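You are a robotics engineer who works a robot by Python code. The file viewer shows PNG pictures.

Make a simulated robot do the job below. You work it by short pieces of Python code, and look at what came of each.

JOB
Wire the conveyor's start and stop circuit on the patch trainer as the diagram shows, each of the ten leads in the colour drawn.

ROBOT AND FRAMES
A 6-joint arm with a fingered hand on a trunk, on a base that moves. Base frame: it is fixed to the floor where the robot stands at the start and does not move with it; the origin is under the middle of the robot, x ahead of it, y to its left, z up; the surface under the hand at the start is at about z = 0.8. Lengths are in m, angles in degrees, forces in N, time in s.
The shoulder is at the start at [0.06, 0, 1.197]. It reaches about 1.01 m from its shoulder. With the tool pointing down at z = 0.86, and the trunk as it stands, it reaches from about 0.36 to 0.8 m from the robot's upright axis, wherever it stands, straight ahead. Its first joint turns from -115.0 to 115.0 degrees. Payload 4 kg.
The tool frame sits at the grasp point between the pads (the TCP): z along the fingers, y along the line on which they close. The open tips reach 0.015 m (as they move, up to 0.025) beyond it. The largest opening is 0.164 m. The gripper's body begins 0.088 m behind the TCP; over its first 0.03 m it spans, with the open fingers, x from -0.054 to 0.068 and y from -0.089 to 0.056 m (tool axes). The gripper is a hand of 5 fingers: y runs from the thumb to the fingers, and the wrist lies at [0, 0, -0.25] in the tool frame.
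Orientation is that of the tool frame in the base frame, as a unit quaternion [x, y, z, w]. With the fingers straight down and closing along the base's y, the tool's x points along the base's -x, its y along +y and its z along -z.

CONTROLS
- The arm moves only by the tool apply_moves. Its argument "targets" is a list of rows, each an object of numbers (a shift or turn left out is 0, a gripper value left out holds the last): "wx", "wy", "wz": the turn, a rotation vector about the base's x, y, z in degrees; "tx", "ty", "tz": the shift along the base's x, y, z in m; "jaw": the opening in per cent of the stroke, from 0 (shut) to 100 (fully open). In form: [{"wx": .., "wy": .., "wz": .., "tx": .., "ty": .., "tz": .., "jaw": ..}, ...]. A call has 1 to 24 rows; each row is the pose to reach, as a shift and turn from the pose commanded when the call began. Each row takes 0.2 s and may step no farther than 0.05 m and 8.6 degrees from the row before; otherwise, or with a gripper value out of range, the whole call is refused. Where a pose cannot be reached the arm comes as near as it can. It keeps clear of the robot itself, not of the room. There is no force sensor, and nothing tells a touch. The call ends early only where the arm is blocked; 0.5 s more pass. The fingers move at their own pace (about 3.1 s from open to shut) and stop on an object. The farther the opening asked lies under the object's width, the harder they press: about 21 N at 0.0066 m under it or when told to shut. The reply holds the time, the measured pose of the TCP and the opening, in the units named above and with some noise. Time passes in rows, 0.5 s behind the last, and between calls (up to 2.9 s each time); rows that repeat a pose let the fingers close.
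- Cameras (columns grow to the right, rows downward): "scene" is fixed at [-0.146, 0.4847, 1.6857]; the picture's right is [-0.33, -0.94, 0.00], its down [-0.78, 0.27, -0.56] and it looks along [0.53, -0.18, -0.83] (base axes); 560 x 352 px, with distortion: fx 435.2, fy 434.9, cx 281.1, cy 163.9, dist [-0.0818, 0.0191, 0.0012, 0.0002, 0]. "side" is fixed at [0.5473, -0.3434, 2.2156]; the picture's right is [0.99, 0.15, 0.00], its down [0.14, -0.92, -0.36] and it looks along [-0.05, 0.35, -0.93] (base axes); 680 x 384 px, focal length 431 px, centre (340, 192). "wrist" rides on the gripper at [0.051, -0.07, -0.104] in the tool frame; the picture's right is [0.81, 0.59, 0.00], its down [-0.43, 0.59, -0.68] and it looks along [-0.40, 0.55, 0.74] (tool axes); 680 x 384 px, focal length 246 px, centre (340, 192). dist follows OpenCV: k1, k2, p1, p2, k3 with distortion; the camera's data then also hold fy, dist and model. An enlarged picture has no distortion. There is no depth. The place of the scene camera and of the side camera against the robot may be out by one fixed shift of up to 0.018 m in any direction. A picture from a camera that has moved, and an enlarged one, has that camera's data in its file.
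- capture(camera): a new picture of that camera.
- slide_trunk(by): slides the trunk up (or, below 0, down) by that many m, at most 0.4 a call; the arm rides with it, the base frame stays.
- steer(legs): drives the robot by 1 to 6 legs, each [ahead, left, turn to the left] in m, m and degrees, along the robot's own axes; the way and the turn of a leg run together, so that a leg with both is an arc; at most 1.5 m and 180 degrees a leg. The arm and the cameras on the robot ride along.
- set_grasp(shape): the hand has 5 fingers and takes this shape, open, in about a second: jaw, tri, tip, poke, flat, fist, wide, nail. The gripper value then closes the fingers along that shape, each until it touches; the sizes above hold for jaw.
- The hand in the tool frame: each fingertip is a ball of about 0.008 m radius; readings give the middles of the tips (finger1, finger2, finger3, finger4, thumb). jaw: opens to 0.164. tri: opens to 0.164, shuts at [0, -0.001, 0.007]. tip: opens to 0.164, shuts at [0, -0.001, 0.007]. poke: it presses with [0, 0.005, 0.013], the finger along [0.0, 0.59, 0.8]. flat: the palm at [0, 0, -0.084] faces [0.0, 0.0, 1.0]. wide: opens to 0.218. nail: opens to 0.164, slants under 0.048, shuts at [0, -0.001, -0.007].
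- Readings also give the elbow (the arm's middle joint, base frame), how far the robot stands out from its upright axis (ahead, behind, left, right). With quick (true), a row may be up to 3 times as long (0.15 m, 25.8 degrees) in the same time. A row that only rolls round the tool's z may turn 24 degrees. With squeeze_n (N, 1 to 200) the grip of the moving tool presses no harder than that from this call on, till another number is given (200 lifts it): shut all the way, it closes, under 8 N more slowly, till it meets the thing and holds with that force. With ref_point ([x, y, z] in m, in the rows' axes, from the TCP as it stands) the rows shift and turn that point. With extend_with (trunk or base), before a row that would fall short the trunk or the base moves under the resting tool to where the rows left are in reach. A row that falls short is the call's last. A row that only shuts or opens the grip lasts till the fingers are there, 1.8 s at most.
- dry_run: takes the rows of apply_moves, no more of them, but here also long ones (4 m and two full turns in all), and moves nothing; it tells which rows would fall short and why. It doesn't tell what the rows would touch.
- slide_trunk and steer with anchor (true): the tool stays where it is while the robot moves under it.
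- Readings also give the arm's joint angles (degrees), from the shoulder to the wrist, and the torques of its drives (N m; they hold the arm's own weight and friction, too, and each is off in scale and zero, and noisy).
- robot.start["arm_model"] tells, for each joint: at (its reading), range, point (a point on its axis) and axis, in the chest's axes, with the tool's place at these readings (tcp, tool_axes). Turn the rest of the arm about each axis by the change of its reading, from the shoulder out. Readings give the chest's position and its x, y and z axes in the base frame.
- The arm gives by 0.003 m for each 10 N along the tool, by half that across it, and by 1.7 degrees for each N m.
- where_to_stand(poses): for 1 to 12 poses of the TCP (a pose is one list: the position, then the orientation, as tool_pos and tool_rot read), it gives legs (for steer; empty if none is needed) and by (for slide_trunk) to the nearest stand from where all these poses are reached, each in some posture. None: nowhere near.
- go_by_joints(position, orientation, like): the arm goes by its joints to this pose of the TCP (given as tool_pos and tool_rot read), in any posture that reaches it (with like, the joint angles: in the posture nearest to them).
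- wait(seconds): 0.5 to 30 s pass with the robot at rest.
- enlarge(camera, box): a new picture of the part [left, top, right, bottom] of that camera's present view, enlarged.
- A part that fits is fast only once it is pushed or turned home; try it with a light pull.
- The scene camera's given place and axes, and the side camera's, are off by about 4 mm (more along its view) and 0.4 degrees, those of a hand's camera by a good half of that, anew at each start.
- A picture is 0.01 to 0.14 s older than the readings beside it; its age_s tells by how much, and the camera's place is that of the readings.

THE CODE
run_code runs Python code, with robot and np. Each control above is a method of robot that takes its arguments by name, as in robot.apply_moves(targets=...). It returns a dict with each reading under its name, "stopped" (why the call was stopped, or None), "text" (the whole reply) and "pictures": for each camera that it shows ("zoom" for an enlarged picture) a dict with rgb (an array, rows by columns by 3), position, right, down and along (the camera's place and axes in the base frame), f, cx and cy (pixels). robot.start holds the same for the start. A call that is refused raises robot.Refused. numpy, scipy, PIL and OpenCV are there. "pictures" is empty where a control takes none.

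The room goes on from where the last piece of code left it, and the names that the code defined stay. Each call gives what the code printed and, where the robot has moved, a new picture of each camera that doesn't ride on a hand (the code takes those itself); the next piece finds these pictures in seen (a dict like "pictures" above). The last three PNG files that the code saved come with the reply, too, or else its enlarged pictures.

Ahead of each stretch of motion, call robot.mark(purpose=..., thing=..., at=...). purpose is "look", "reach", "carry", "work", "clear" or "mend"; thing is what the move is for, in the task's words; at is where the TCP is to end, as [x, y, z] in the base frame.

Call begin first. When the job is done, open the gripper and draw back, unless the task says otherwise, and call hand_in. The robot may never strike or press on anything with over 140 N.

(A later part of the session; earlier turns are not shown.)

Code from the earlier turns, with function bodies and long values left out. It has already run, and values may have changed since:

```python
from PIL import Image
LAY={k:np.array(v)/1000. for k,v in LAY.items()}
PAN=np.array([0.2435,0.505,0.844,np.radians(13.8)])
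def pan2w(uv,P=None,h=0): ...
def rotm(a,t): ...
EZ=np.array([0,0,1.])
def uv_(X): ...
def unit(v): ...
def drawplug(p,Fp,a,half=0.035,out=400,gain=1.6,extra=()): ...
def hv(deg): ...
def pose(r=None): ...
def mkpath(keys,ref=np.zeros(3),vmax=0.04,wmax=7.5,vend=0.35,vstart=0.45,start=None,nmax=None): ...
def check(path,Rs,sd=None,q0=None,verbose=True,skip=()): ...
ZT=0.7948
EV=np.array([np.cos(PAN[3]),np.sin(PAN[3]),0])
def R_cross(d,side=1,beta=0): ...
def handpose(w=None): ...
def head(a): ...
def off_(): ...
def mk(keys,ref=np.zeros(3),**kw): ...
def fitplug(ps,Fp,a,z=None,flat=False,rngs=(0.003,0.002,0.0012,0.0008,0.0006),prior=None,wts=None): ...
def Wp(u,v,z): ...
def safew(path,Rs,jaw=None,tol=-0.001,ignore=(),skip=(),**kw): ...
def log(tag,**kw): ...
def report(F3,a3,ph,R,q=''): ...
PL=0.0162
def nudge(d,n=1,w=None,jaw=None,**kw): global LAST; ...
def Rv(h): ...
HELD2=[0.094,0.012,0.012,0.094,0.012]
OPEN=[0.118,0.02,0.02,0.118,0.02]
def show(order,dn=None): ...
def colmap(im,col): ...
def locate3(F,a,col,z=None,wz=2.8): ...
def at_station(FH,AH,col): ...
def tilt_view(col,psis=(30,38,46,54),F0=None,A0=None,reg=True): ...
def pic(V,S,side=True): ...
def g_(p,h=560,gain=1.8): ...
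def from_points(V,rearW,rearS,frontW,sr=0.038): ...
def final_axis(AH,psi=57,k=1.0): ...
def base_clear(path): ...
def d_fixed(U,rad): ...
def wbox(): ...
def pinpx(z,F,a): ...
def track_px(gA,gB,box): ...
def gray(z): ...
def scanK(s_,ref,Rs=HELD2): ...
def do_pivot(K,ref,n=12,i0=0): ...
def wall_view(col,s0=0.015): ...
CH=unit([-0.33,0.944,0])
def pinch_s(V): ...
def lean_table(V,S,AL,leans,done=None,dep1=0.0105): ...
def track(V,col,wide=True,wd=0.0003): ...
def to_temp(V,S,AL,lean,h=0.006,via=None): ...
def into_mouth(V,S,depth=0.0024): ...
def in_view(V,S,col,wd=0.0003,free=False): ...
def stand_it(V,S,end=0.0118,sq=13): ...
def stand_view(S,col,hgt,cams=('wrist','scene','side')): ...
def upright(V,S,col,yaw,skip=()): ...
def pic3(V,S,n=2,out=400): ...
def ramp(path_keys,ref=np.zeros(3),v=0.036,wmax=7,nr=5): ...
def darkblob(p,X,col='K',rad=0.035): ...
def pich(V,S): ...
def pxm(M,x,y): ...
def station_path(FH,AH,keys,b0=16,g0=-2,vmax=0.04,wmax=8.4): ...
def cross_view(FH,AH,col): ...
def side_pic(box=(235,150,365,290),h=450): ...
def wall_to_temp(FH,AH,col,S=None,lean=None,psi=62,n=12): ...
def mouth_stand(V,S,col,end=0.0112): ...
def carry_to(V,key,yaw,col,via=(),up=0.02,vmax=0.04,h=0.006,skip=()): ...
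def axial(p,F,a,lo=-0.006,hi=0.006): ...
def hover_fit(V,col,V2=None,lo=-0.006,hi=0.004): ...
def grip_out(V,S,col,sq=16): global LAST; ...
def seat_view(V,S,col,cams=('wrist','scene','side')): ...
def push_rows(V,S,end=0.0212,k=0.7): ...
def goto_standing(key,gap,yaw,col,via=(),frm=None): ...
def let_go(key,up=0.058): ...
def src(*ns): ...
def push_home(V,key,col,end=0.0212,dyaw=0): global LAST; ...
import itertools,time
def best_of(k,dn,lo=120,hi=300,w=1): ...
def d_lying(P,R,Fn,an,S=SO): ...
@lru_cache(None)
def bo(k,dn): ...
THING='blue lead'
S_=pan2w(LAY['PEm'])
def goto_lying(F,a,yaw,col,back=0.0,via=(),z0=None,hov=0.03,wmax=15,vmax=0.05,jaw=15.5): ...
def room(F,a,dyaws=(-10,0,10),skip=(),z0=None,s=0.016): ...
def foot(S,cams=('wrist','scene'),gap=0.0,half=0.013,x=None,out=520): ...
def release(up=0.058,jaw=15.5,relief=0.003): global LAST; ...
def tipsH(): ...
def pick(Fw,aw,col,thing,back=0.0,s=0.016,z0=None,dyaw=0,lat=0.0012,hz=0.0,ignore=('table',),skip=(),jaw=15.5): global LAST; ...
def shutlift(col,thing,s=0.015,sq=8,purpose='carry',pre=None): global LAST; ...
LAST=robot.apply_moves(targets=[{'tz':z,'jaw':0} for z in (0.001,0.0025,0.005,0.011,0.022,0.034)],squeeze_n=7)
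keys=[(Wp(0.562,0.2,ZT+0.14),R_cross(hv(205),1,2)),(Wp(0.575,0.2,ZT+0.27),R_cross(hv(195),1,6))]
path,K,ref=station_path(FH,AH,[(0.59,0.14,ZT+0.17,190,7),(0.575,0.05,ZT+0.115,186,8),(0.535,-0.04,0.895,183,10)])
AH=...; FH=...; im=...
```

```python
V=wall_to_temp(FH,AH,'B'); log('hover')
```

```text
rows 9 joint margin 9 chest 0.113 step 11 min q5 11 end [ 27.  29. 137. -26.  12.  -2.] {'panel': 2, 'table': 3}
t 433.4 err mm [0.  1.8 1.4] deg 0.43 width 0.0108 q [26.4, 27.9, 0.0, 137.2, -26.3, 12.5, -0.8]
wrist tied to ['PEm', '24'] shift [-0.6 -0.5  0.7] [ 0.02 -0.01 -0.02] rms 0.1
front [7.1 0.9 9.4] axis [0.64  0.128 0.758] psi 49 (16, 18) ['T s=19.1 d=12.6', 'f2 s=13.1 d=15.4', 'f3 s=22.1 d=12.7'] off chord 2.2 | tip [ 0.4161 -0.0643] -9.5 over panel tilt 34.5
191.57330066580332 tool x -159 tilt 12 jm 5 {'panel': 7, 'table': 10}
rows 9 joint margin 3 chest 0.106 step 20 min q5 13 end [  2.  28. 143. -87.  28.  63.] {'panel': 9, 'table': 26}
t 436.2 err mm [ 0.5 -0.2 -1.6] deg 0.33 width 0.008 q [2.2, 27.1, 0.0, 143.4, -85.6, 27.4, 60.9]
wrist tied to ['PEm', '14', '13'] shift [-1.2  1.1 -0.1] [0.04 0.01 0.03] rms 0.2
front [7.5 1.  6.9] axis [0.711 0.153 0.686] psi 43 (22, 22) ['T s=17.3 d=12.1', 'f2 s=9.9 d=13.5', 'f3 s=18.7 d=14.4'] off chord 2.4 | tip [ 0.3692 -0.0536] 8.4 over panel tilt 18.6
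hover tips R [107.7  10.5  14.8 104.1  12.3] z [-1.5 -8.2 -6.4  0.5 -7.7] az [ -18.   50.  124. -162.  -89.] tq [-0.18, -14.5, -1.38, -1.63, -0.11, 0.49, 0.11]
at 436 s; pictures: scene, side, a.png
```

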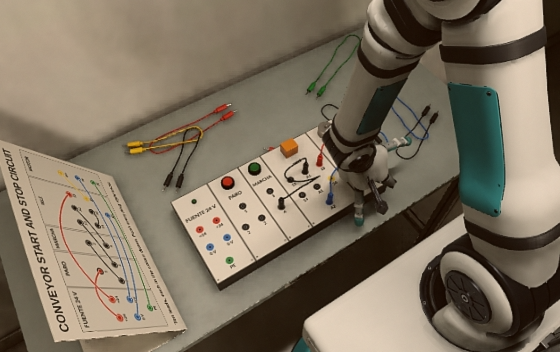

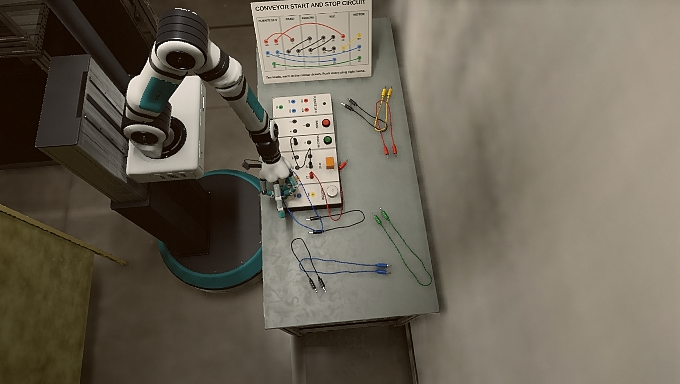

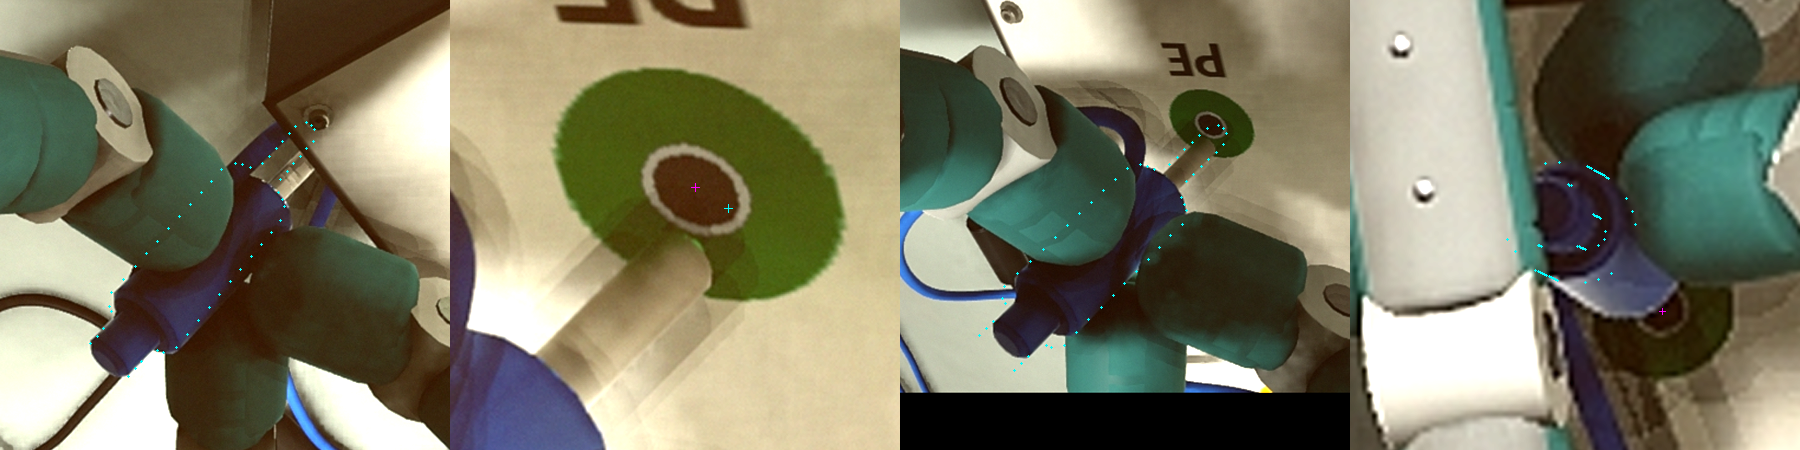

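```python
def refit(V,col,psis=(36,42,48,54,60,66),dss=(-0.003,0,0.002),wd=0.0004,use=1,top=3):
    ph,R=V['ph'],V['R']; c=CH; s=pinch_s(V); pin=V['FH']-s*V['AH']; ps0=np.degrees(np.arcsin(V['AH'][2])); out=[]
    def pr(f,b):
        P=R.T@(f-s*b-ph); return np.array([(P-pin)@c/wd,((R.T@b)@c-V['AH']@c)/0.03])
    for ps in psis:
        a=min([rotm(c,np.radians(sg*(ps-ps0)*1.15))@V['AH'] for sg in (1,-1)],key=lambda x:abs(np.degrees(np.arcsin(x[2]))-ps))
        for ds in dss:
            F,A,q=fitplug(V['L'][:use],ph+R@(pin+(s+ds)*a),R@a,rngs=(0.002,0.0012,0.0008,0.0005,0.0004),prior=pr); out.append((q[0],ps,ds,F,A,q))
    out.sort(key=lambda x:-x[0])
    for o in out[:top]: report(o[3],o[4],ph,R,(o[5],o[1],o[2]))
    V=dict(V); V.update(F=out[0][3],a=out[0][4],q=out[0][5]); V['FH'],V['AH']=R.T@(V['F']-ph),R.T@V['a']; return V
V2=refit(V,'B',top=5); Image.fromarray(pic(V2,S_)).save('a.png')
```

```text
front [8.  0.7 6.3] axis [0.739 0.141 0.659] psi 41 ((21, 21), 42, 0) ['T s=16.8 d=11.9', 'f2 s=9.5 d=13.3', 'f3 s=18.8 d=14.5'] off chord 2.3 | tip [ 0.3681 -0.0545] 9.0 over panel tilt 20.6
front [8.  0.7 6.3] axis [0.739 0.141 0.659] psi 41 ((21, 21), 42, 0.002) ['T s=16.8 d=11.9', 'f2 s=9.5 d=13.3', 'f3 s=18.8 d=14.5'] off chord 2.3 | tip [ 0.3681 -0.0544] 9.0 over panel tilt 20.6
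front [7.6 1.  6.9] axis [0.713 0.152 0.684] psi 43 ((21, 22), 48, 0) ['T s=17.2 d=12.0', 'f2 s=9.8 d=13.5', 'f3 s=18.7 d=14.4'] off chord 2.4 | tip [ 0.3691 -0.0537] 8.5 over panel tilt 18.7
front [ 6.6  0.5 10.5] axis [0.654 0.118 0.747] psi 48 ((19, 19), 54, 0.002) ['T s=19.3 d=12.8', 'f2 s=13.0 d=15.4', 'f3 s=21.0 d=14.4'] off chord 3.9 | tip [ 0.3732 -0.0536] 5.4 over panel tilt 13.5
front [ 6.5  0.6 10.7] axis [0.642 0.124 0.756] psi 49 ((18, 18), 54, 0) ['T s=19.6 d=12.8', 'f2 s=13.2 d=15.4', 'f3 s=21.0 d=14.4'] off chord 3.9 | tip [ 0.3735 -0.0532] 5.2 over panel tilt 12.7
at 436 s; pictures: a.png
```

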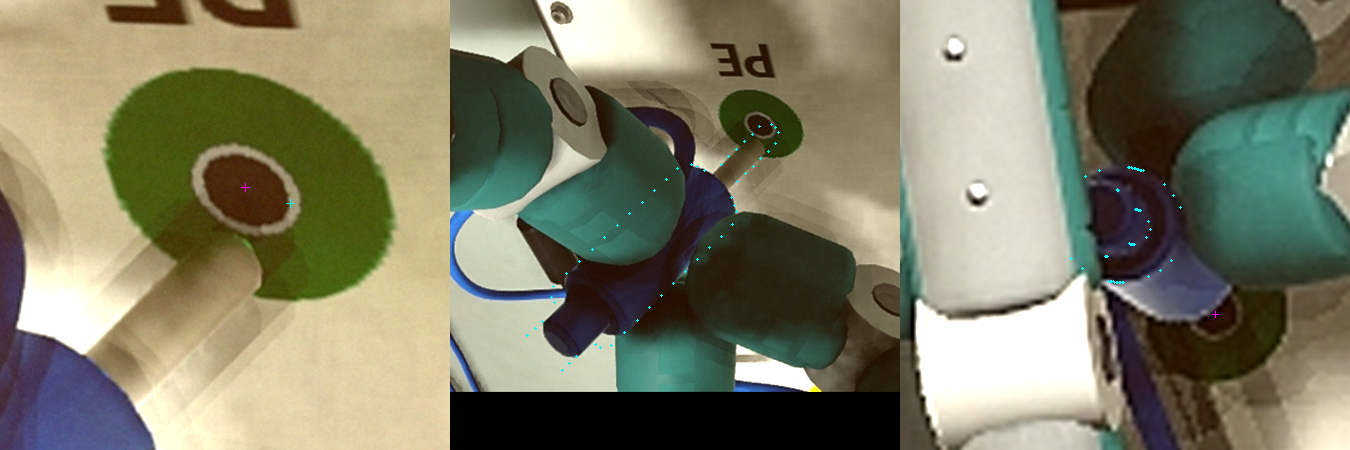

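```python
V2=refit(V,'B',psis=(54,60,66,72,78),dss=(-0.003,0,0.002),use=2,top=5,wd=0.001); Image.fromarray(np.vstack([pic(V2,S_),np.hstack([drawplug(p,V2['F'],V2['a'],0.04,450,2.0,extra=[S_]) for p in V2['L']])])).save('a.png')
```

```text
front [ 6.5  0.  10.9] axis [0.632 0.107 0.767] psi 50 ((30, 39), 54, 0) ['T s=19.6 d=12.4', 'f2 s=13.7 d=15.6', 'f3 s=21.3 d=14.6'] off chord 3.7 | tip [ 0.3741 -0.054 ] 5.0 over panel tilt 11.7
front [ 2.2 -1.3  8.9] axis [0.567 0.049 0.822] psi 55 ((29, 39), 60, -0.003) ['T s=15.3 d=12.9', 'f2 s=11.1 d=16.7', 'f3 s=17.9 d=14.5'] off chord 4.4 | tip [ 0.3788 -0.0545] 8.6 over panel tilt 6.8
front [ 5.7 -0.8  9.8] axis [0.532 0.04  0.846] psi 58 ((26, 32), 54, 0.002) ['T s=18.2 d=11.7', 'f2 s=14.3 d=14.2', 'f3 s=20.6 d=14.3'] off chord 1.2 | tip [ 0.3768 -0.055 ] 6.1 over panel tilt 4.6
front [-0.6 -0.3 10.5] axis [0.365 0.094 0.926] psi 68 ((24, 34), 66, 0) ['T s=17.7 d=12.7', 'f2 s=13.8 d=16.7', 'f3 s=17.2 d=14.3'] off chord 3.6 | tip [ 0.3847 -0.0507] 8.5 over panel tilt 6.5
front [ 2.5 -0.2 14.5] axis [0.461 0.084 0.883] psi 62 ((24, 34), 66, 0.002) ['T s=21.7 d=13.2', 'f2 s=17.4 d=17.3', 'f3 s=22.4 d=14.5'] off chord 4.6 | tip [ 0.3824 -0.0519] 3.4 over panel tilt 0.8
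at 436 s; pictures: a.png
```

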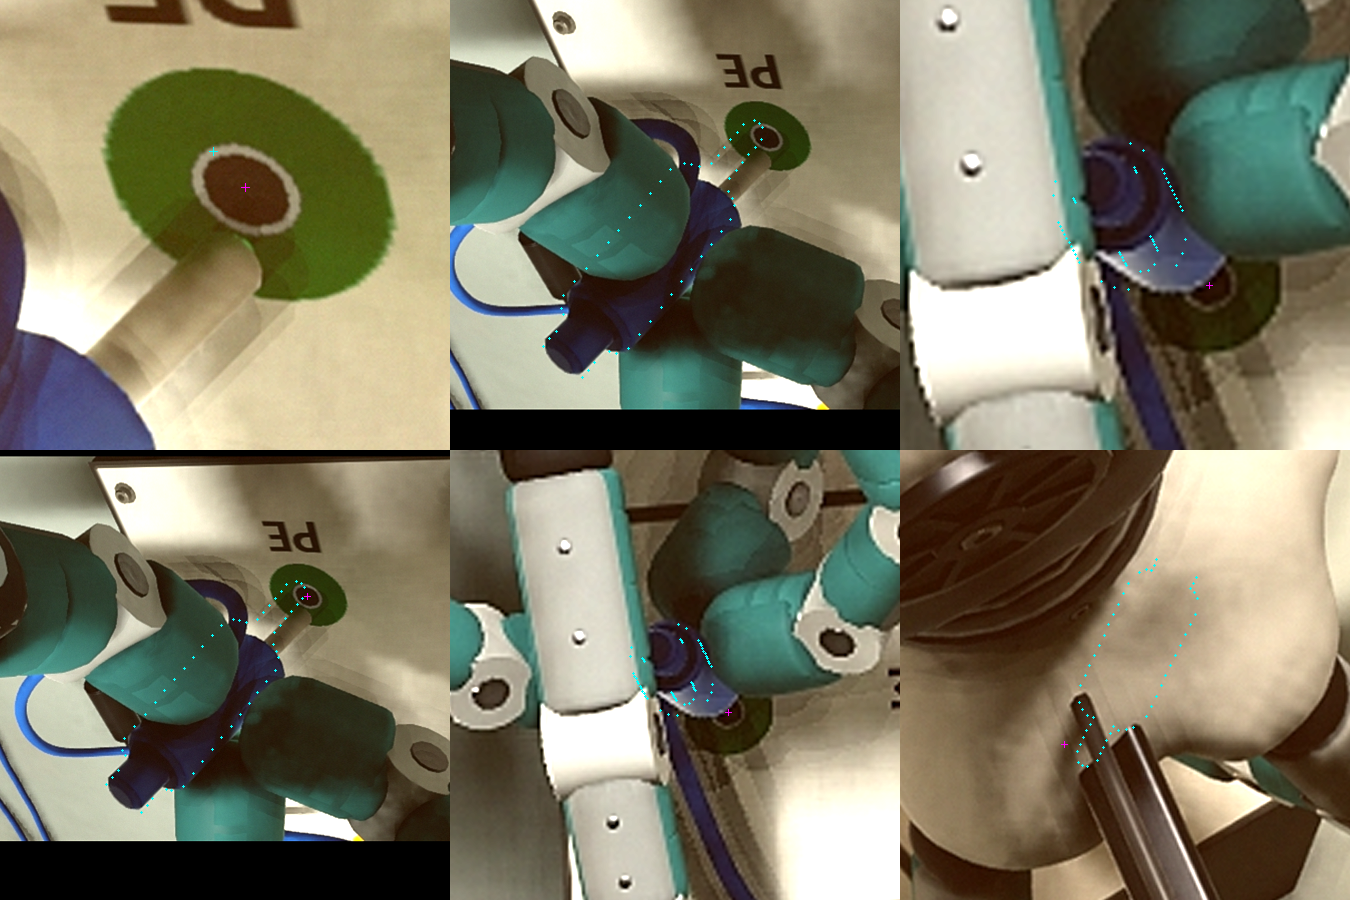

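```python
def freefit(V,n=60,cone=0.3,sp=0.0015,use=2,top=4,seed=0,a0=None):
    rg=np.random.default_rng(seed); ph,R=V['ph'],V['R']; P=V['F']-0.018*V['a']; out=[]; a0=V['a'] if a0 is None else a0
    for i in range(n):
        a=unit(a0+cone*rg.normal(size=3)*0.6); F=P+sp*rg.normal(size=3)+0.018*a
        try: F,A,q=fitplug(V['L'][:use],F,a,rngs=(0.003,0.002,0.0012,0.0008,0.0005,0.0004))
        except Exception: continue
        out.append((q[0],F,A,q))
    out.sort(key=lambda x:-x[0])
    for o in out[:top]: report(o[1],o[2],ph,R,o[3])
    V=dict(V); V.update(F=out[0][1],a=out[0][2],q=out[0][3]); V['FH'],V['AH']=R.T@(V['F']-ph),R.T@V['a']; return V
t0=time.time(); V3=freefit(V2,a0=unit(V2['a']+0.15*EV)); print(time.time()-t0, 'tilt dir',head(V3['a'])); Image.fromarray(pic(V3,S_)).save('a.png')
```

```text
front [ 5.   4.6 12.2] axis [0.554 0.252 0.793] psi 53 (51, 55) ['T s=22.7 d=13.7', 'f2 s=14.4 d=15.0', 'f3 s=20.2 d=13.3'] off chord 3.7 | tip [ 0.375  -0.0464] 4.2 over panel tilt 12.6
front [ 5.   4.6 12.3] axis [0.554 0.252 0.794] psi 53 (51, 55) ['T s=22.8 d=13.7', 'f2 s=14.4 d=15.0', 'f3 s=20.2 d=13.3'] off chord 3.7 | tip [ 0.375  -0.0464] 4.2 over panel tilt 12.6
front [ 5.   4.6 12.2] axis [0.554 0.252 0.794] psi 53 (51, 55) ['T s=22.7 d=13.7', 'f2 s=14.4 d=15.0', 'f3 s=20.2 d=13.3'] off chord 3.7 | tip [ 0.375  -0.0464] 4.2 over panel tilt 12.6
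front [ 5.   4.6 12.2] axis [0.553 0.252 0.794] psi 53 (51, 54) ['T s=22.7 d=13.7', 'f2 s=14.4 d=15.0', 'f3 s=20.2 d=13.3'] off chord 3.7 | tip [ 0.375  -0.0464] 4.3 over panel tilt 12.5
68.51781415939331 tilt dir 141.87991036290228
at 436 s; pictures: a.png
```

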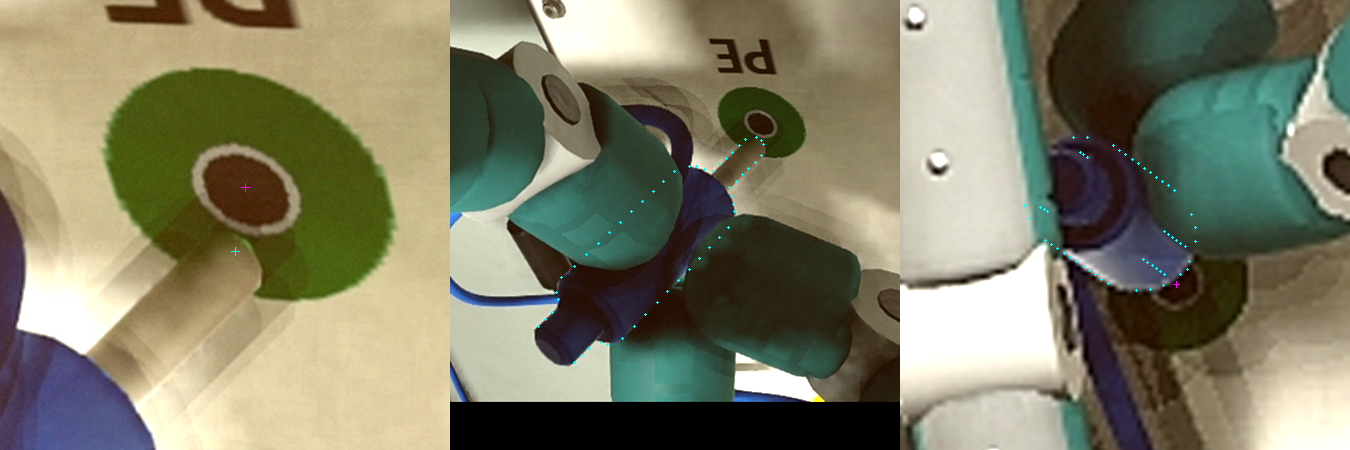

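```python
V=V3; V,im=mouth_stand(V,S_,'B'); log('stood')
```

```text
t 437.4 width 0.008 
wrist tied to ['PEm', '13'] shift [-0.5  0.9  1.1] [ 0.03 -0.01  0.01] rms 0.0
front [ 5.4  4.3 11.6] axis [0.564 0.234 0.792] psi 52 (28, 29) ['T s=22.1 d=13.7', 'f2 s=14.0 d=14.5', 'f3 s=20.1 d=13.1'] off chord 3.1 | tip [ 0.3755 -0.0468] -2.7 over panel tilt 11.9
t 439.1 width 0.0069 
wrist tied to ['PEm', '14', '13'] shift [-1.7 -0.3 -0.2] [ 0.05 -0.01 -0.05] rms 0.2
front [ 2.1  1.  12.2] axis [0.469 0.08  0.88 ] psi 62 (20, 20) ['T s=19.1 d=11.8', 'f2 s=17.5 d=15.1', 'f3 s=19.7 d=14.1'] off chord 3.0 | tip [ 0.3759 -0.0471] -7.8 over panel tilt 0.5
look first
stood tips R [96.4  8.3 16.5 93.9  9.9] z [  4.2 -10.   -4.9   4.9  -7.3] az [ -18.   47.  127. -162.  -91.] tq [0.1, -13.94, -0.88, -1.3, -0.14, 0.22, 0.02]
at 439 s; pictures: scene, side, a.png
```

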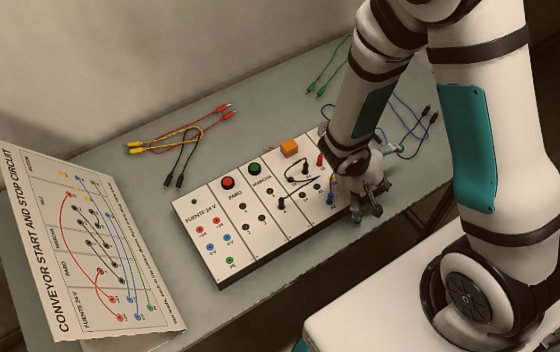

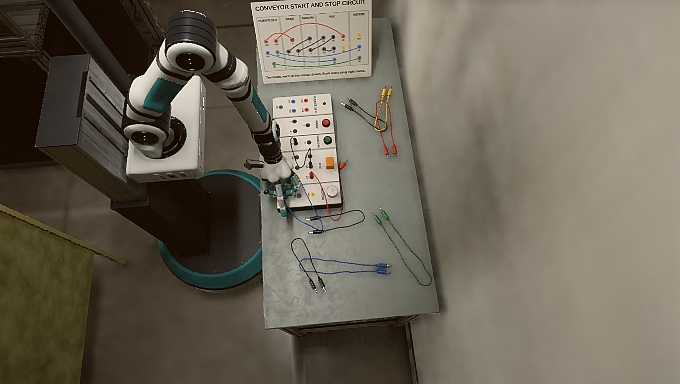

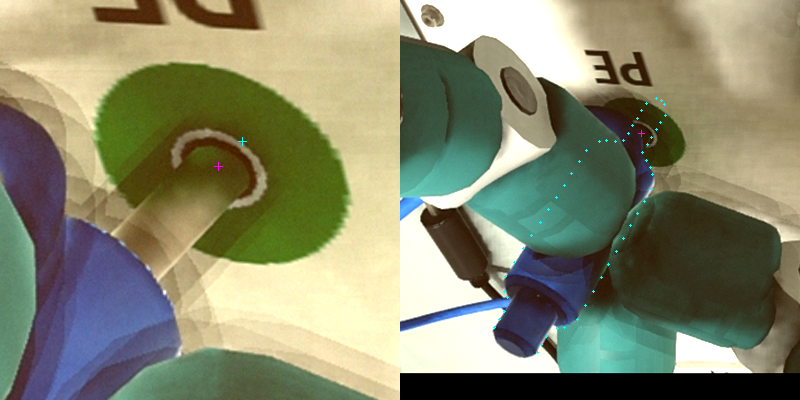

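```python
nudge(-0.003*EZ,1,jaw=0,squeeze_n=15); V=in_view(V,S_,'B'); dep=PAN[2]-(V['F']+PL*V['a'])[2]
if dep>0.0083:
    V=upright(V,S_,'B',186); im=pic3(V,S_,3); Image.fromarray(im).save('a.png'); Image.fromarray(robot.capture(camera='wrist')['pictures']['wrist']['rgb']).save('c.png')
else: Image.fromarray(pic3(V,S_,2)).save('a.png')
```

```text
t 439.7 width 0.0069 
wrist tied to ['PEm', '14', '13'] shift [-1.7  1.  -0.6] [ 0.03 -0.    0.01] rms 0.1
front [ 2.   1.8 11.8] axis [0.457 0.115 0.882] psi 62 (16, 16) ['T s=19.2 d=11.8', 'f2 s=18.9 d=13.9', 'f3 s=18.8 d=13.9'] off chord 2.6 | tip [ 0.3759 -0.0467] -8.9 over panel tilt 2.6
rows 9 joint margin 5 chest 0.119 step 23 min q5 15 end [ 21.  27. 135.   0.  18. -27.] {'panel': 7, 'table': 16, 'A2': 29}
t 442.1 err mm [-0.5 -0.3 -2. ] deg 0.46 width 0.0249 q [21.0, 26.7, 0.0, 135.5, 0.8, 17.9, -27.7]
wrist tied to ['24', 'M+'] shift [-0.8 -0.  -1.1] [-0.01  0.01  0.02] rms 0.1
front [ 0.4 -0.3 17.9] axis [0.012 0.005 1.   ] psi 89 (25, 25) ['T s=24.5 d=21.0', 'f2 s=24.7 d=20.9', 'f3 s=26.3 d=20.4'] off chord -5.9 | tip [ 0.3758 -0.0471] -10.4 over panel tilt 1.1
at 442 s; pictures: scene, side, a.png, c.png
```

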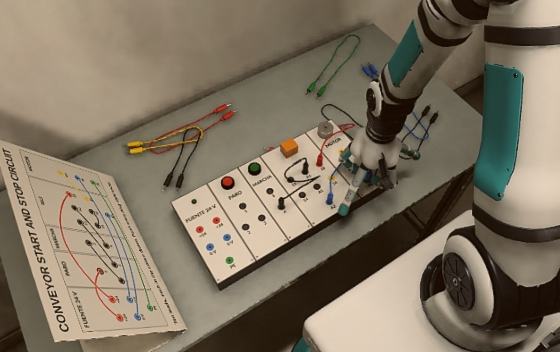

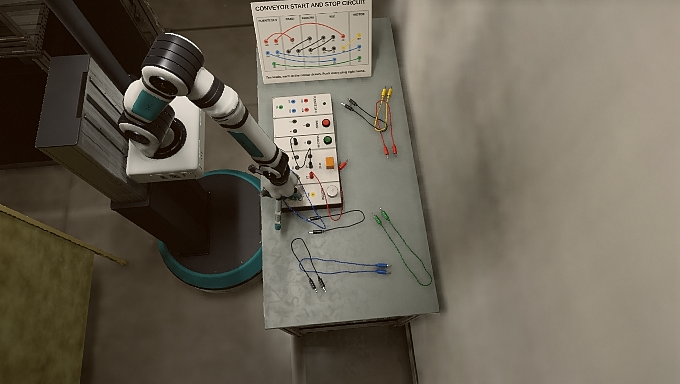

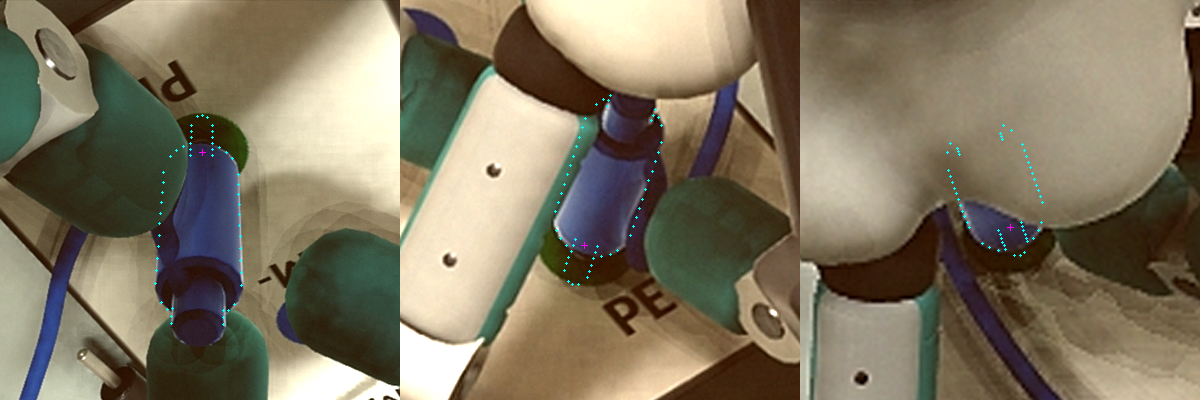

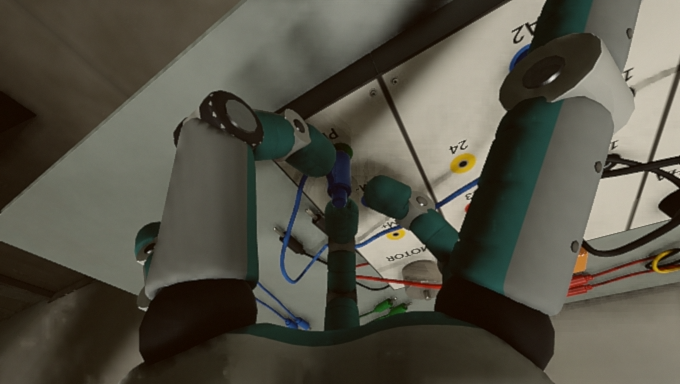

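```python
show(['PEm']); show(['0Vl'])
hgt=(V['F']-S_)[2]; ph,R=handpose(); o=V['ph']-pose()[0]
path=mkpath([(S_+(hgt+0.0192)*EZ-o,Rv(146))],vmax=0.005,wmax=8.4,vstart=0.6,vend=0.4)
if safew(path,OPEN,jaw=15):
    V=stand_view(S_,'B',hgt); Image.fromarray(pic3(V,S_,3)).save('a.png'); Image.fromarray(robot.capture(camera='wrist')['pictures']['wrist']['rgb']).save('c.png')
```

```text
PEm 0-6(16@0) 30-96(38@51) 117-150(26@138) 174-312(48@201) 333-357(26@354)
0Vl 0-357(62@105)
rows 7 joint margin 11 chest 0.137 step 7 min q5 17 end [ 21.  27. 136.   0.  17.  13.] {'panel': 20, 'A2': -5}
NOT RUN
at 442 s; pictures: none, as the robot has not moved
```

```python
P=S_+(hgt+0.0192)*EZ-o
path=mkpath([(P+0.012*EZ,Rv(177)),(P+0.014*EZ,Rv(162)),(P+0.008*EZ,Rv(148)),(P,Rv(143))],vmax=0.008,wmax=8.4,vstart=0.6,vend=0.4)
if safew(path,OPEN,jaw=15):
    V=stand_view(S_,'B',hgt); Image.fromarray(pic3(V,S_,3)).save('a.png'); Image.fromarray(robot.capture(camera='wrist')['pictures']['wrist']['rgb']).save('c.png')
```

```text
rows 8 joint margin 11 chest 0.135 step 8 min q5 17 end [ 21.  27. 136.   0.  17.  16.] {'panel': 22, 'A2': 0}
t 443.9 err mm [ 3.4 -1.6 -0. ] deg 0.41 width 0.0249 q [20.7, 26.6, 0.0, 135.4, -0.8, 18.2, 16.7]
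wrist tied to ['24', 'M-', 'M+'] shift [-1.1  0.3  0.7] [-0.01 -0.    0.01] rms 0.1
front [ 0.1 -0.6 19.1] axis [ 0.022 -0.008  1.   ] psi 89 (24, 25) ['T s=25.4 d=21.1', 'f2 s=26.0 d=21.2', 'f3 s=27.9 d=20.0'] off chord -5.4 | tip [ 0.3758 -0.0471] -10.5 over panel tilt 1.0
at 444 s; pictures: scene, side, a.png, c.png
```

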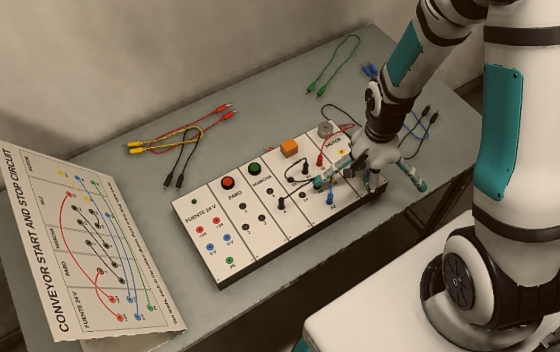

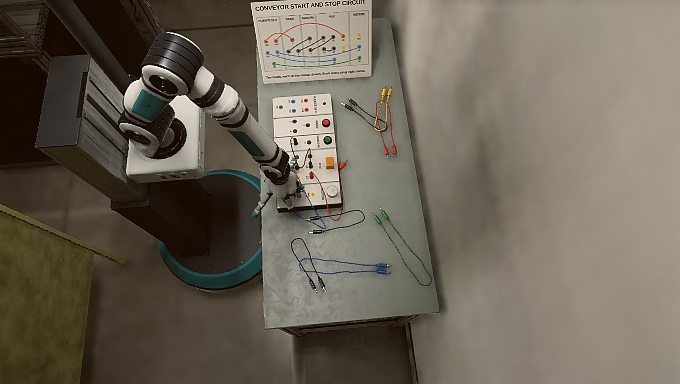

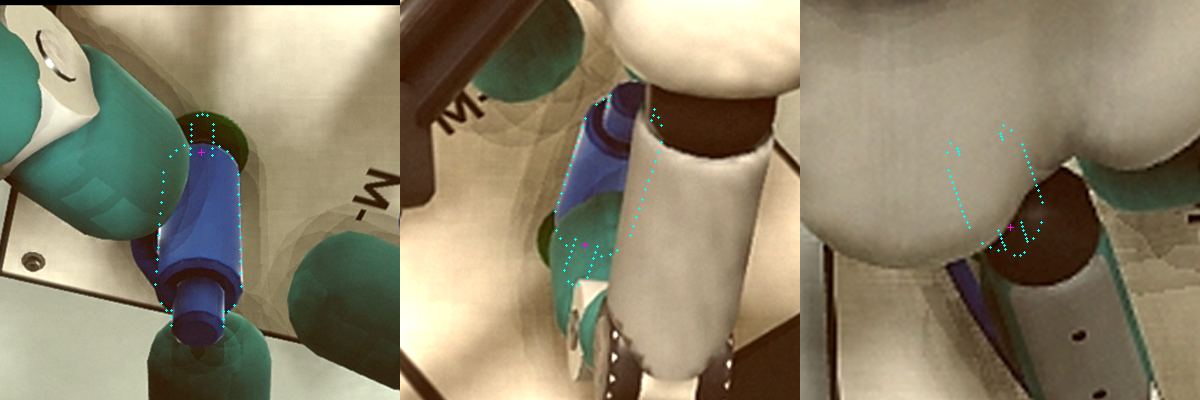

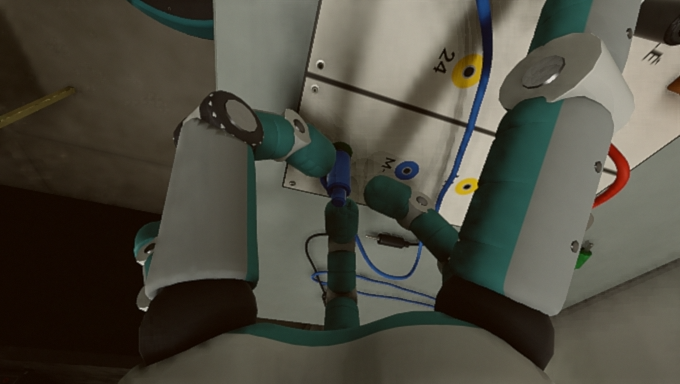

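```python
V=grip_out(V,S_,'B'); log('out'); Image.fromarray(pic3(V,S_,3)).save('a.png'); e=robot.enlarge(camera='scene',box=[170,100,420,260])['pictures']['zoom']['rgb']; Image.fromarray(e).resize((1000,640),Image.LANCZOS).save('b.png')
```

```text
centre [-0.5 -0.3  0.1]
shut 445.8 0.0066
t 447.0 width 0.0062 
wrist tied to ['24', 'PEm', 'M-', 'M+'] shift [-1.3 -0.2 -0.5] [ 0.   -0.01 -0.02] rms 0.2
front [ 0.4  0.5 18.3] axis [0.018 0.016 1.   ] psi 89 ((23, 24), 'axial -0.2 4.2') ['T s=24.9 d=11.1', 'f2 s=25.6 d=11.7', 'f3 s=25.1 d=12.7'] off chord -3.5 | tip [ 0.3755 -0.0479] 9.2 over panel tilt 1.1
out tips R [95.5 11.7 12.7 93.3 11. ] z [ 5.7 -7.6 -6.8  4.8 -6.4] az [ -18.   50.  121. -162.  -94.] tq [0.39, -14.76, -1.11, -3.11, 0.05, 0.07, 0.0]
at 447 s; pictures: scene, side, a.png, b.png
```

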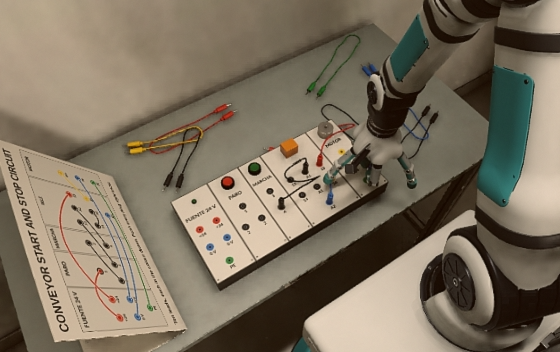

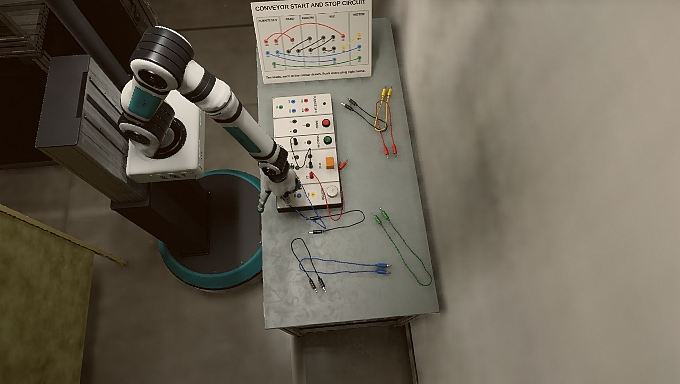

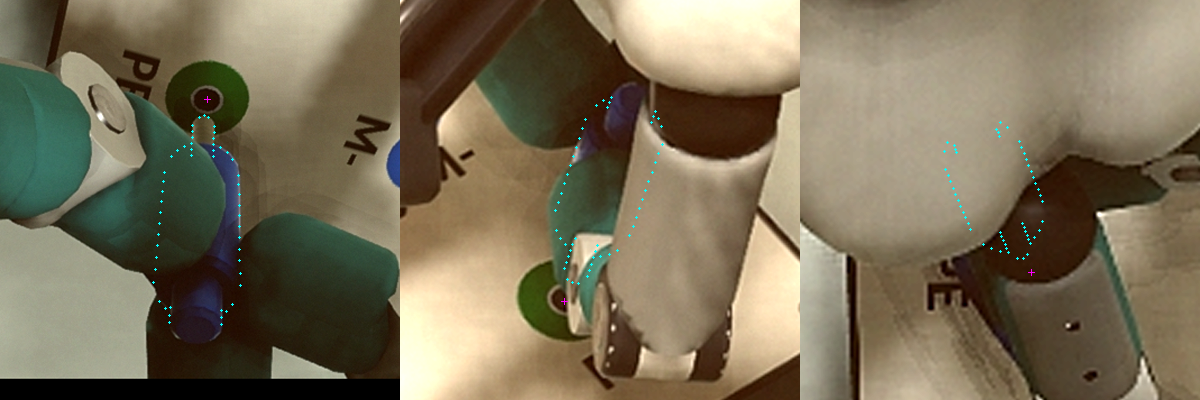

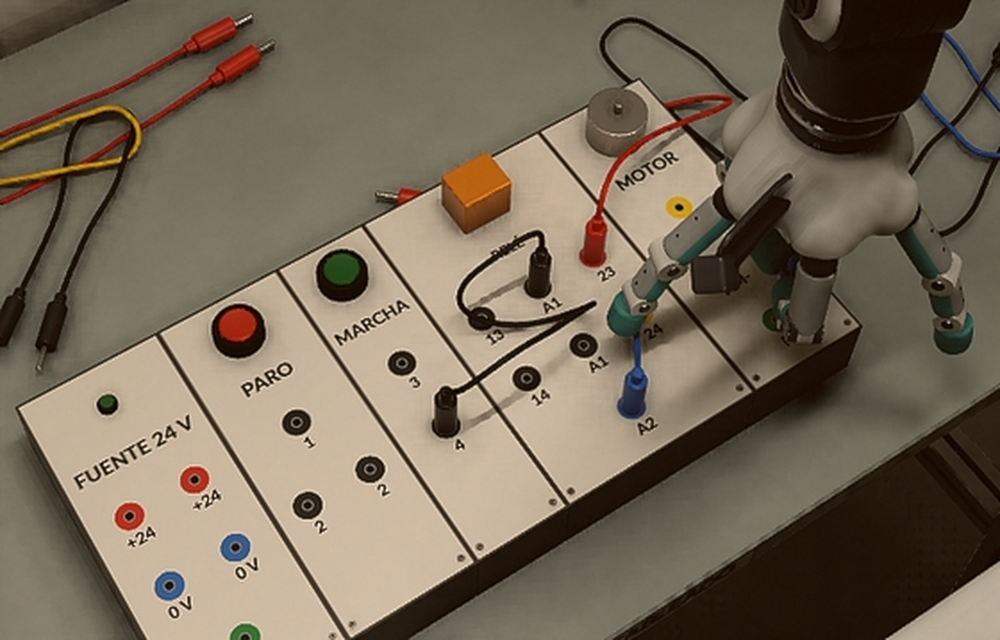

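```python
def carry_to(V,key,yaw,col,via=(),up=0.02,vmax=0.04,h=0.006,skip=(),dry=False,yaws=None):
    S=pan2w(LAY[key]); tipH=V['FH']+PL*V['AH']; ph,R=handpose(); h0=head(R[:,0])%360
    R1=Rv(yaw); end=S+h*EZ-R1@tipH
    pts=[Wp(u,v,PAN[2]+z) for u,v,z in via] or [ph+(end-ph)*t+up*EZ for t in (0.25,0.75)]
    ln=np.cumsum([np.linalg.norm(b-a) for a,b in zip([ph]+pts,pts+[end+0.012*EZ])])
    ys=yaws or [h0+(yaw-h0)*min(1,l/ln[-1]) for l in ln]
    keys=[(P,Rv(y)) for P,y in zip(pts,ys)]+[(end+0.012*EZ,R1),(end,R1)]
    path=mk(keys,vmax=vmax,wmax=8.4,vend=0.15)
    if dry: o=off_(); return check([(a+o,b) for a,b in path],HELD2,skip=skip)
    robot.mark(purpose='carry',thing=THING+' to socket '+key.rstrip('lrufm'),at=list(map(float,end)))
    if not safew(path,HELD2,jaw=0,skip=skip): return None
    V=hover_fit(V,col); print('tip off the hole',np.round((uv_(V['F']+PL*V['a'])-uv_(S))*1000,1)); Image.fromarray(pich(V,S)).save('a.png'); return V
via=[(0.35,-0.055,0.13),(0.22,-0.05,0.24),(0.06,-0.095,0.31),(0.01,-0.15,0.23),(0.005,-0.145,0.12),(0.0,-0.05,0.07)]
c=carry_to(V,'0Vl',115,'B',via=via,dry=True); print(np.round(c['Qs'][::2]))
```

```text
rows 24 joint margin 6 chest 0.040 step 8 min q5 23 end [-34.  33. 118.  -0.  28.  99.] {'A2': 20}
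[[ 20.  21. 137.  -0.  23.  17.]
 [ 17.   8. 140.   0.  33.  22.]
 [  8.  -2. 140.   0.  43.  34.]
 [ -3.  -8. 137.   0.  50.  48.]
 [-15. -11. 134.   0.  57.  62.]
 [-27. -12. 130.  -0.  62.  77.]
 [-40. -12. 131.  -0.  61.  93.]
 [-47.  -7. 137.  -0.  51. 102.]
 [-47.   4. 140.  -0.  37. 105.]
 [-43.  17. 135.  -0.  28. 104.]
 [-37.  27. 125.  -0.  29. 100.]
 [-34.  32. 119.  -0.  29.  99.]]
at 447 s; pictures: none, as the robot has not moved
```

```python
V=carry_to(V,'0Vl',115,'B',via=via,vmax=0.036)
def panelpic(name='b.png',box=(165,95,400,295)):
    e=robot.enlarge(camera='scene',box=list(box))['pictures']['zoom']['rgb']; e=(255*np.clip(e/255.*1.25,0,1)**0.85).astype(np.uint8)
    Image.fromarray(e).resize((int(e.shape[1]*1.7),int(e.shape[0]*1.7)),Image.LANCZOS).save(name)
panelpic()
```

```text
rows 26 joint margin 6 chest 0.039 step 7 min q5 22 end [-34.  33. 118.  -0.  28.  99.] {'A2': 20}
t 454.8 err mm [-1.4  1.7 -0.5] deg 0.21 width 0.0061 q [-34.0, 32.3, 0.0, 119.1, -0.3, 28.5, 99.1]
wrist tied to ['0Vl', '+24l', 'PEf', '+24r', '2l', '2r', '3'] shift [-2.6  2.  -0.5] [-0.03 -0.02 -0.04] rms 0.2
front [ 1.3  0.5 18.3] axis [0.029 0.012 1.   ] psi 88 ((28, 28), 'axial -0.2 3.2') ['T s=24.9 d=11.3', 'f2 s=25.6 d=11.2', 'f3 s=25.2 d=12.9'] off chord -4.1 | tip [-0.0038 -0.0022] 5.5 over panel tilt 1.8
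tip off the hole [-3.8 -2.2  5.5]
at 455 s; pictures: scene, side, a.png, b.png
```

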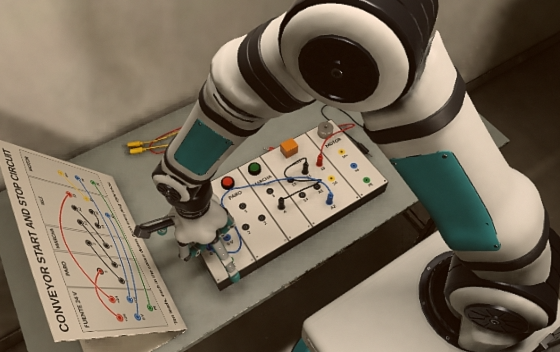

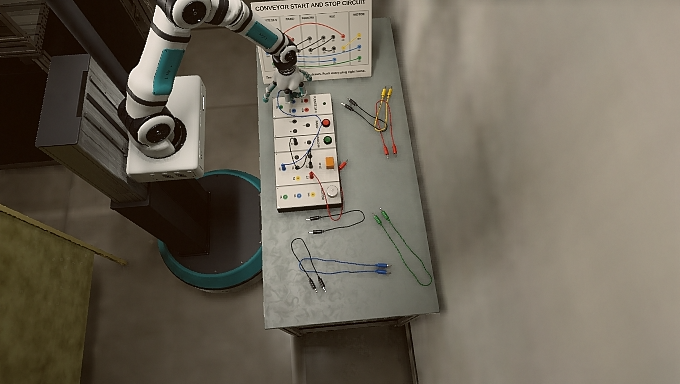

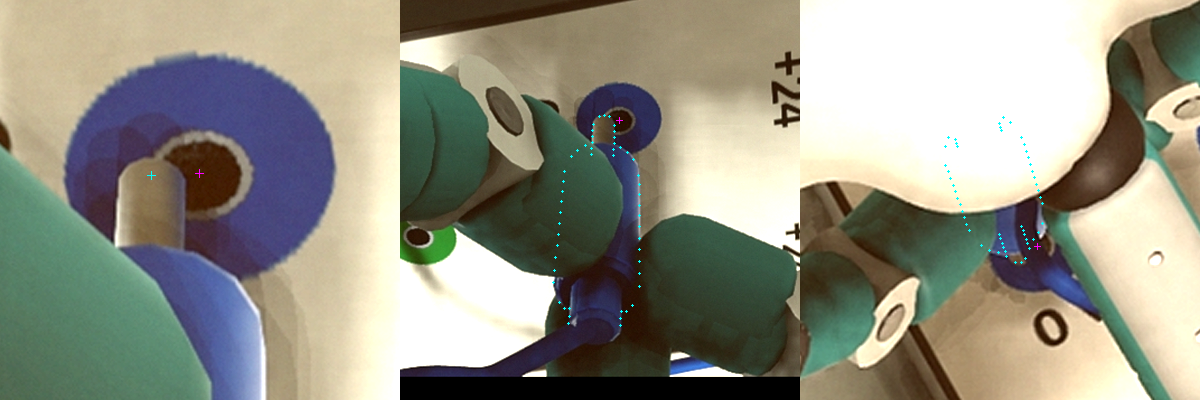

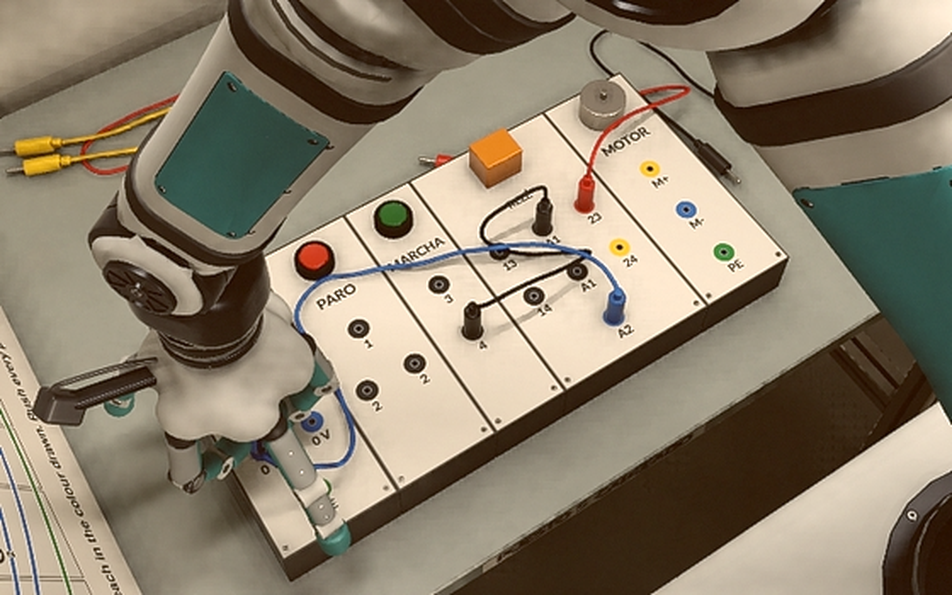

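```python
keys=[(Wp(u,v,PAN[2]+z),Rv(115)) for u,v,z in [(0.0,-0.05,0.13),(-0.01,-0.12,0.28),(-0.015,-0.18,0.385)]]
robot.mark(purpose='mend',thing=THING+': lay its slack on the near side',at=list(map(float,keys[-1][0])))
if safew(mk(keys,vmax=0.04,vend=0.3),HELD2,jaw=0):
    panelpic('b.png',(130,60,400,330)); e2=robot.enlarge(camera='side',box=[230,60,360,200])['pictures']['zoom']['rgb']; Image.fromarray(e2).save('c.png')
```

```text
rows 12 joint margin 0 chest 0.117 step 6 min q5 29 end [-53. -18. 123.   0.  75. 118.] {}
NOT RUN
at 455 s; pictures: none, as the robot has not moved
```

```python
keys=[(Wp(u,v,PAN[2]+z),Rv(h)) for u,v,z,h in [(0.0,-0.05,0.13,115),(-0.02,-0.12,0.27,116),(-0.045,-0.18,0.36,118)]]
robot.mark(purpose='mend',thing=THING+': lay its slack on the near side',at=list(map(float,keys[-1][0])))
if safew(mk(keys,vmax=0.04,vend=0.3),HELD2,jaw=0,tol=0.01):
    panelpic('b.png',(130,60,400,330)); e2=robot.enlarge(camera='side',box=[230,60,360,200])['pictures']['zoom']['rgb']; Image.fromarray(e2).save('c.png')
```

```text
rows 12 joint margin 5 chest 0.116 step 6 min q5 29 end [-56. -13. 122.   0.  71. 118.] {}
t 458.5 err mm [ 2.7 -0.1 -1.6] deg 0.49 width 0.0061 q [-56.1, -13.0, 0.0, 121.7, -0.4, 71.2, 118.0]
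at 460 s; pictures: scene, side, b.png, c.png
```

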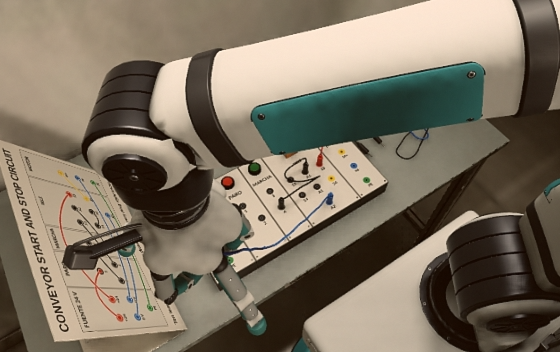

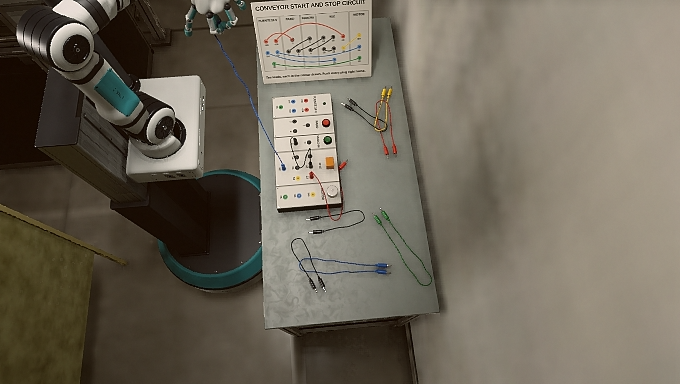

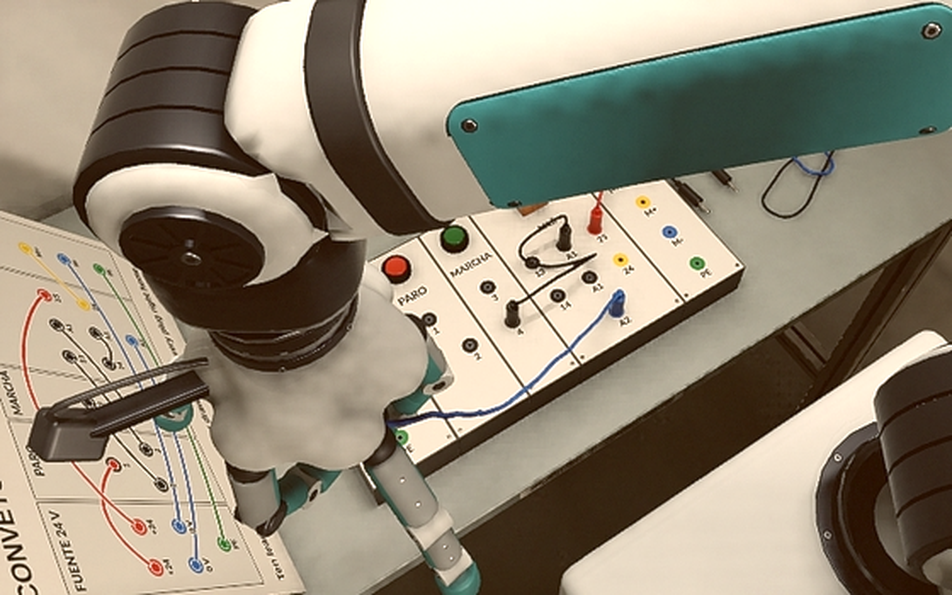

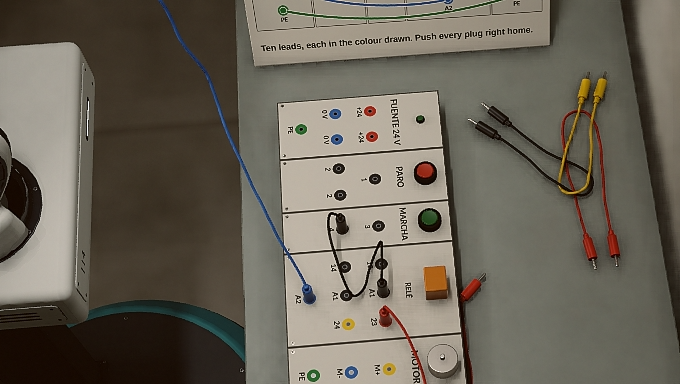

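```python
via=[(-0.03,-0.215,0.23),(-0.012,-0.19,0.11),(0.0,-0.08,0.062)]
V=carry_to(V,'0Vl',115,'B',via=via,vmax=0.036); panelpic()
```

```text
rows 16 joint margin 4 chest -0.004 step 6 min q5 25 end [-34.  33. 119.   0.  28.  98.] {}
NOT RUN
at 460 s; pictures: b.png
```

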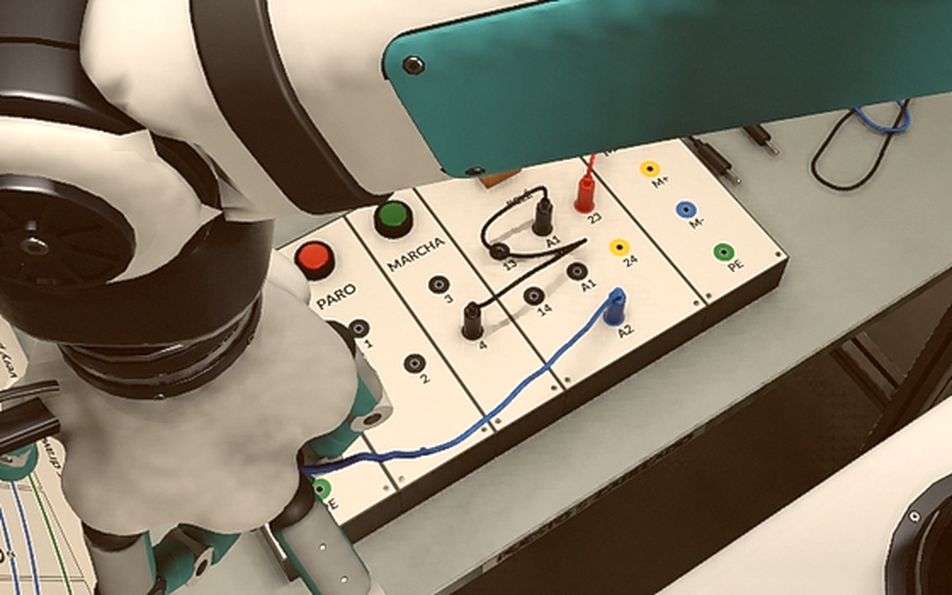

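```python
via=[(-0.04,-0.178,0.23),(-0.02,-0.158,0.11),(0.0,-0.07,0.062)]
V_=carry_to(V if V is not None else None,'0Vl',115,'B',via=via,vmax=0.036) if V is not None else None
print(V is None)
```

```text
True
at 460 s; pictures: none, as the robot has not moved
```

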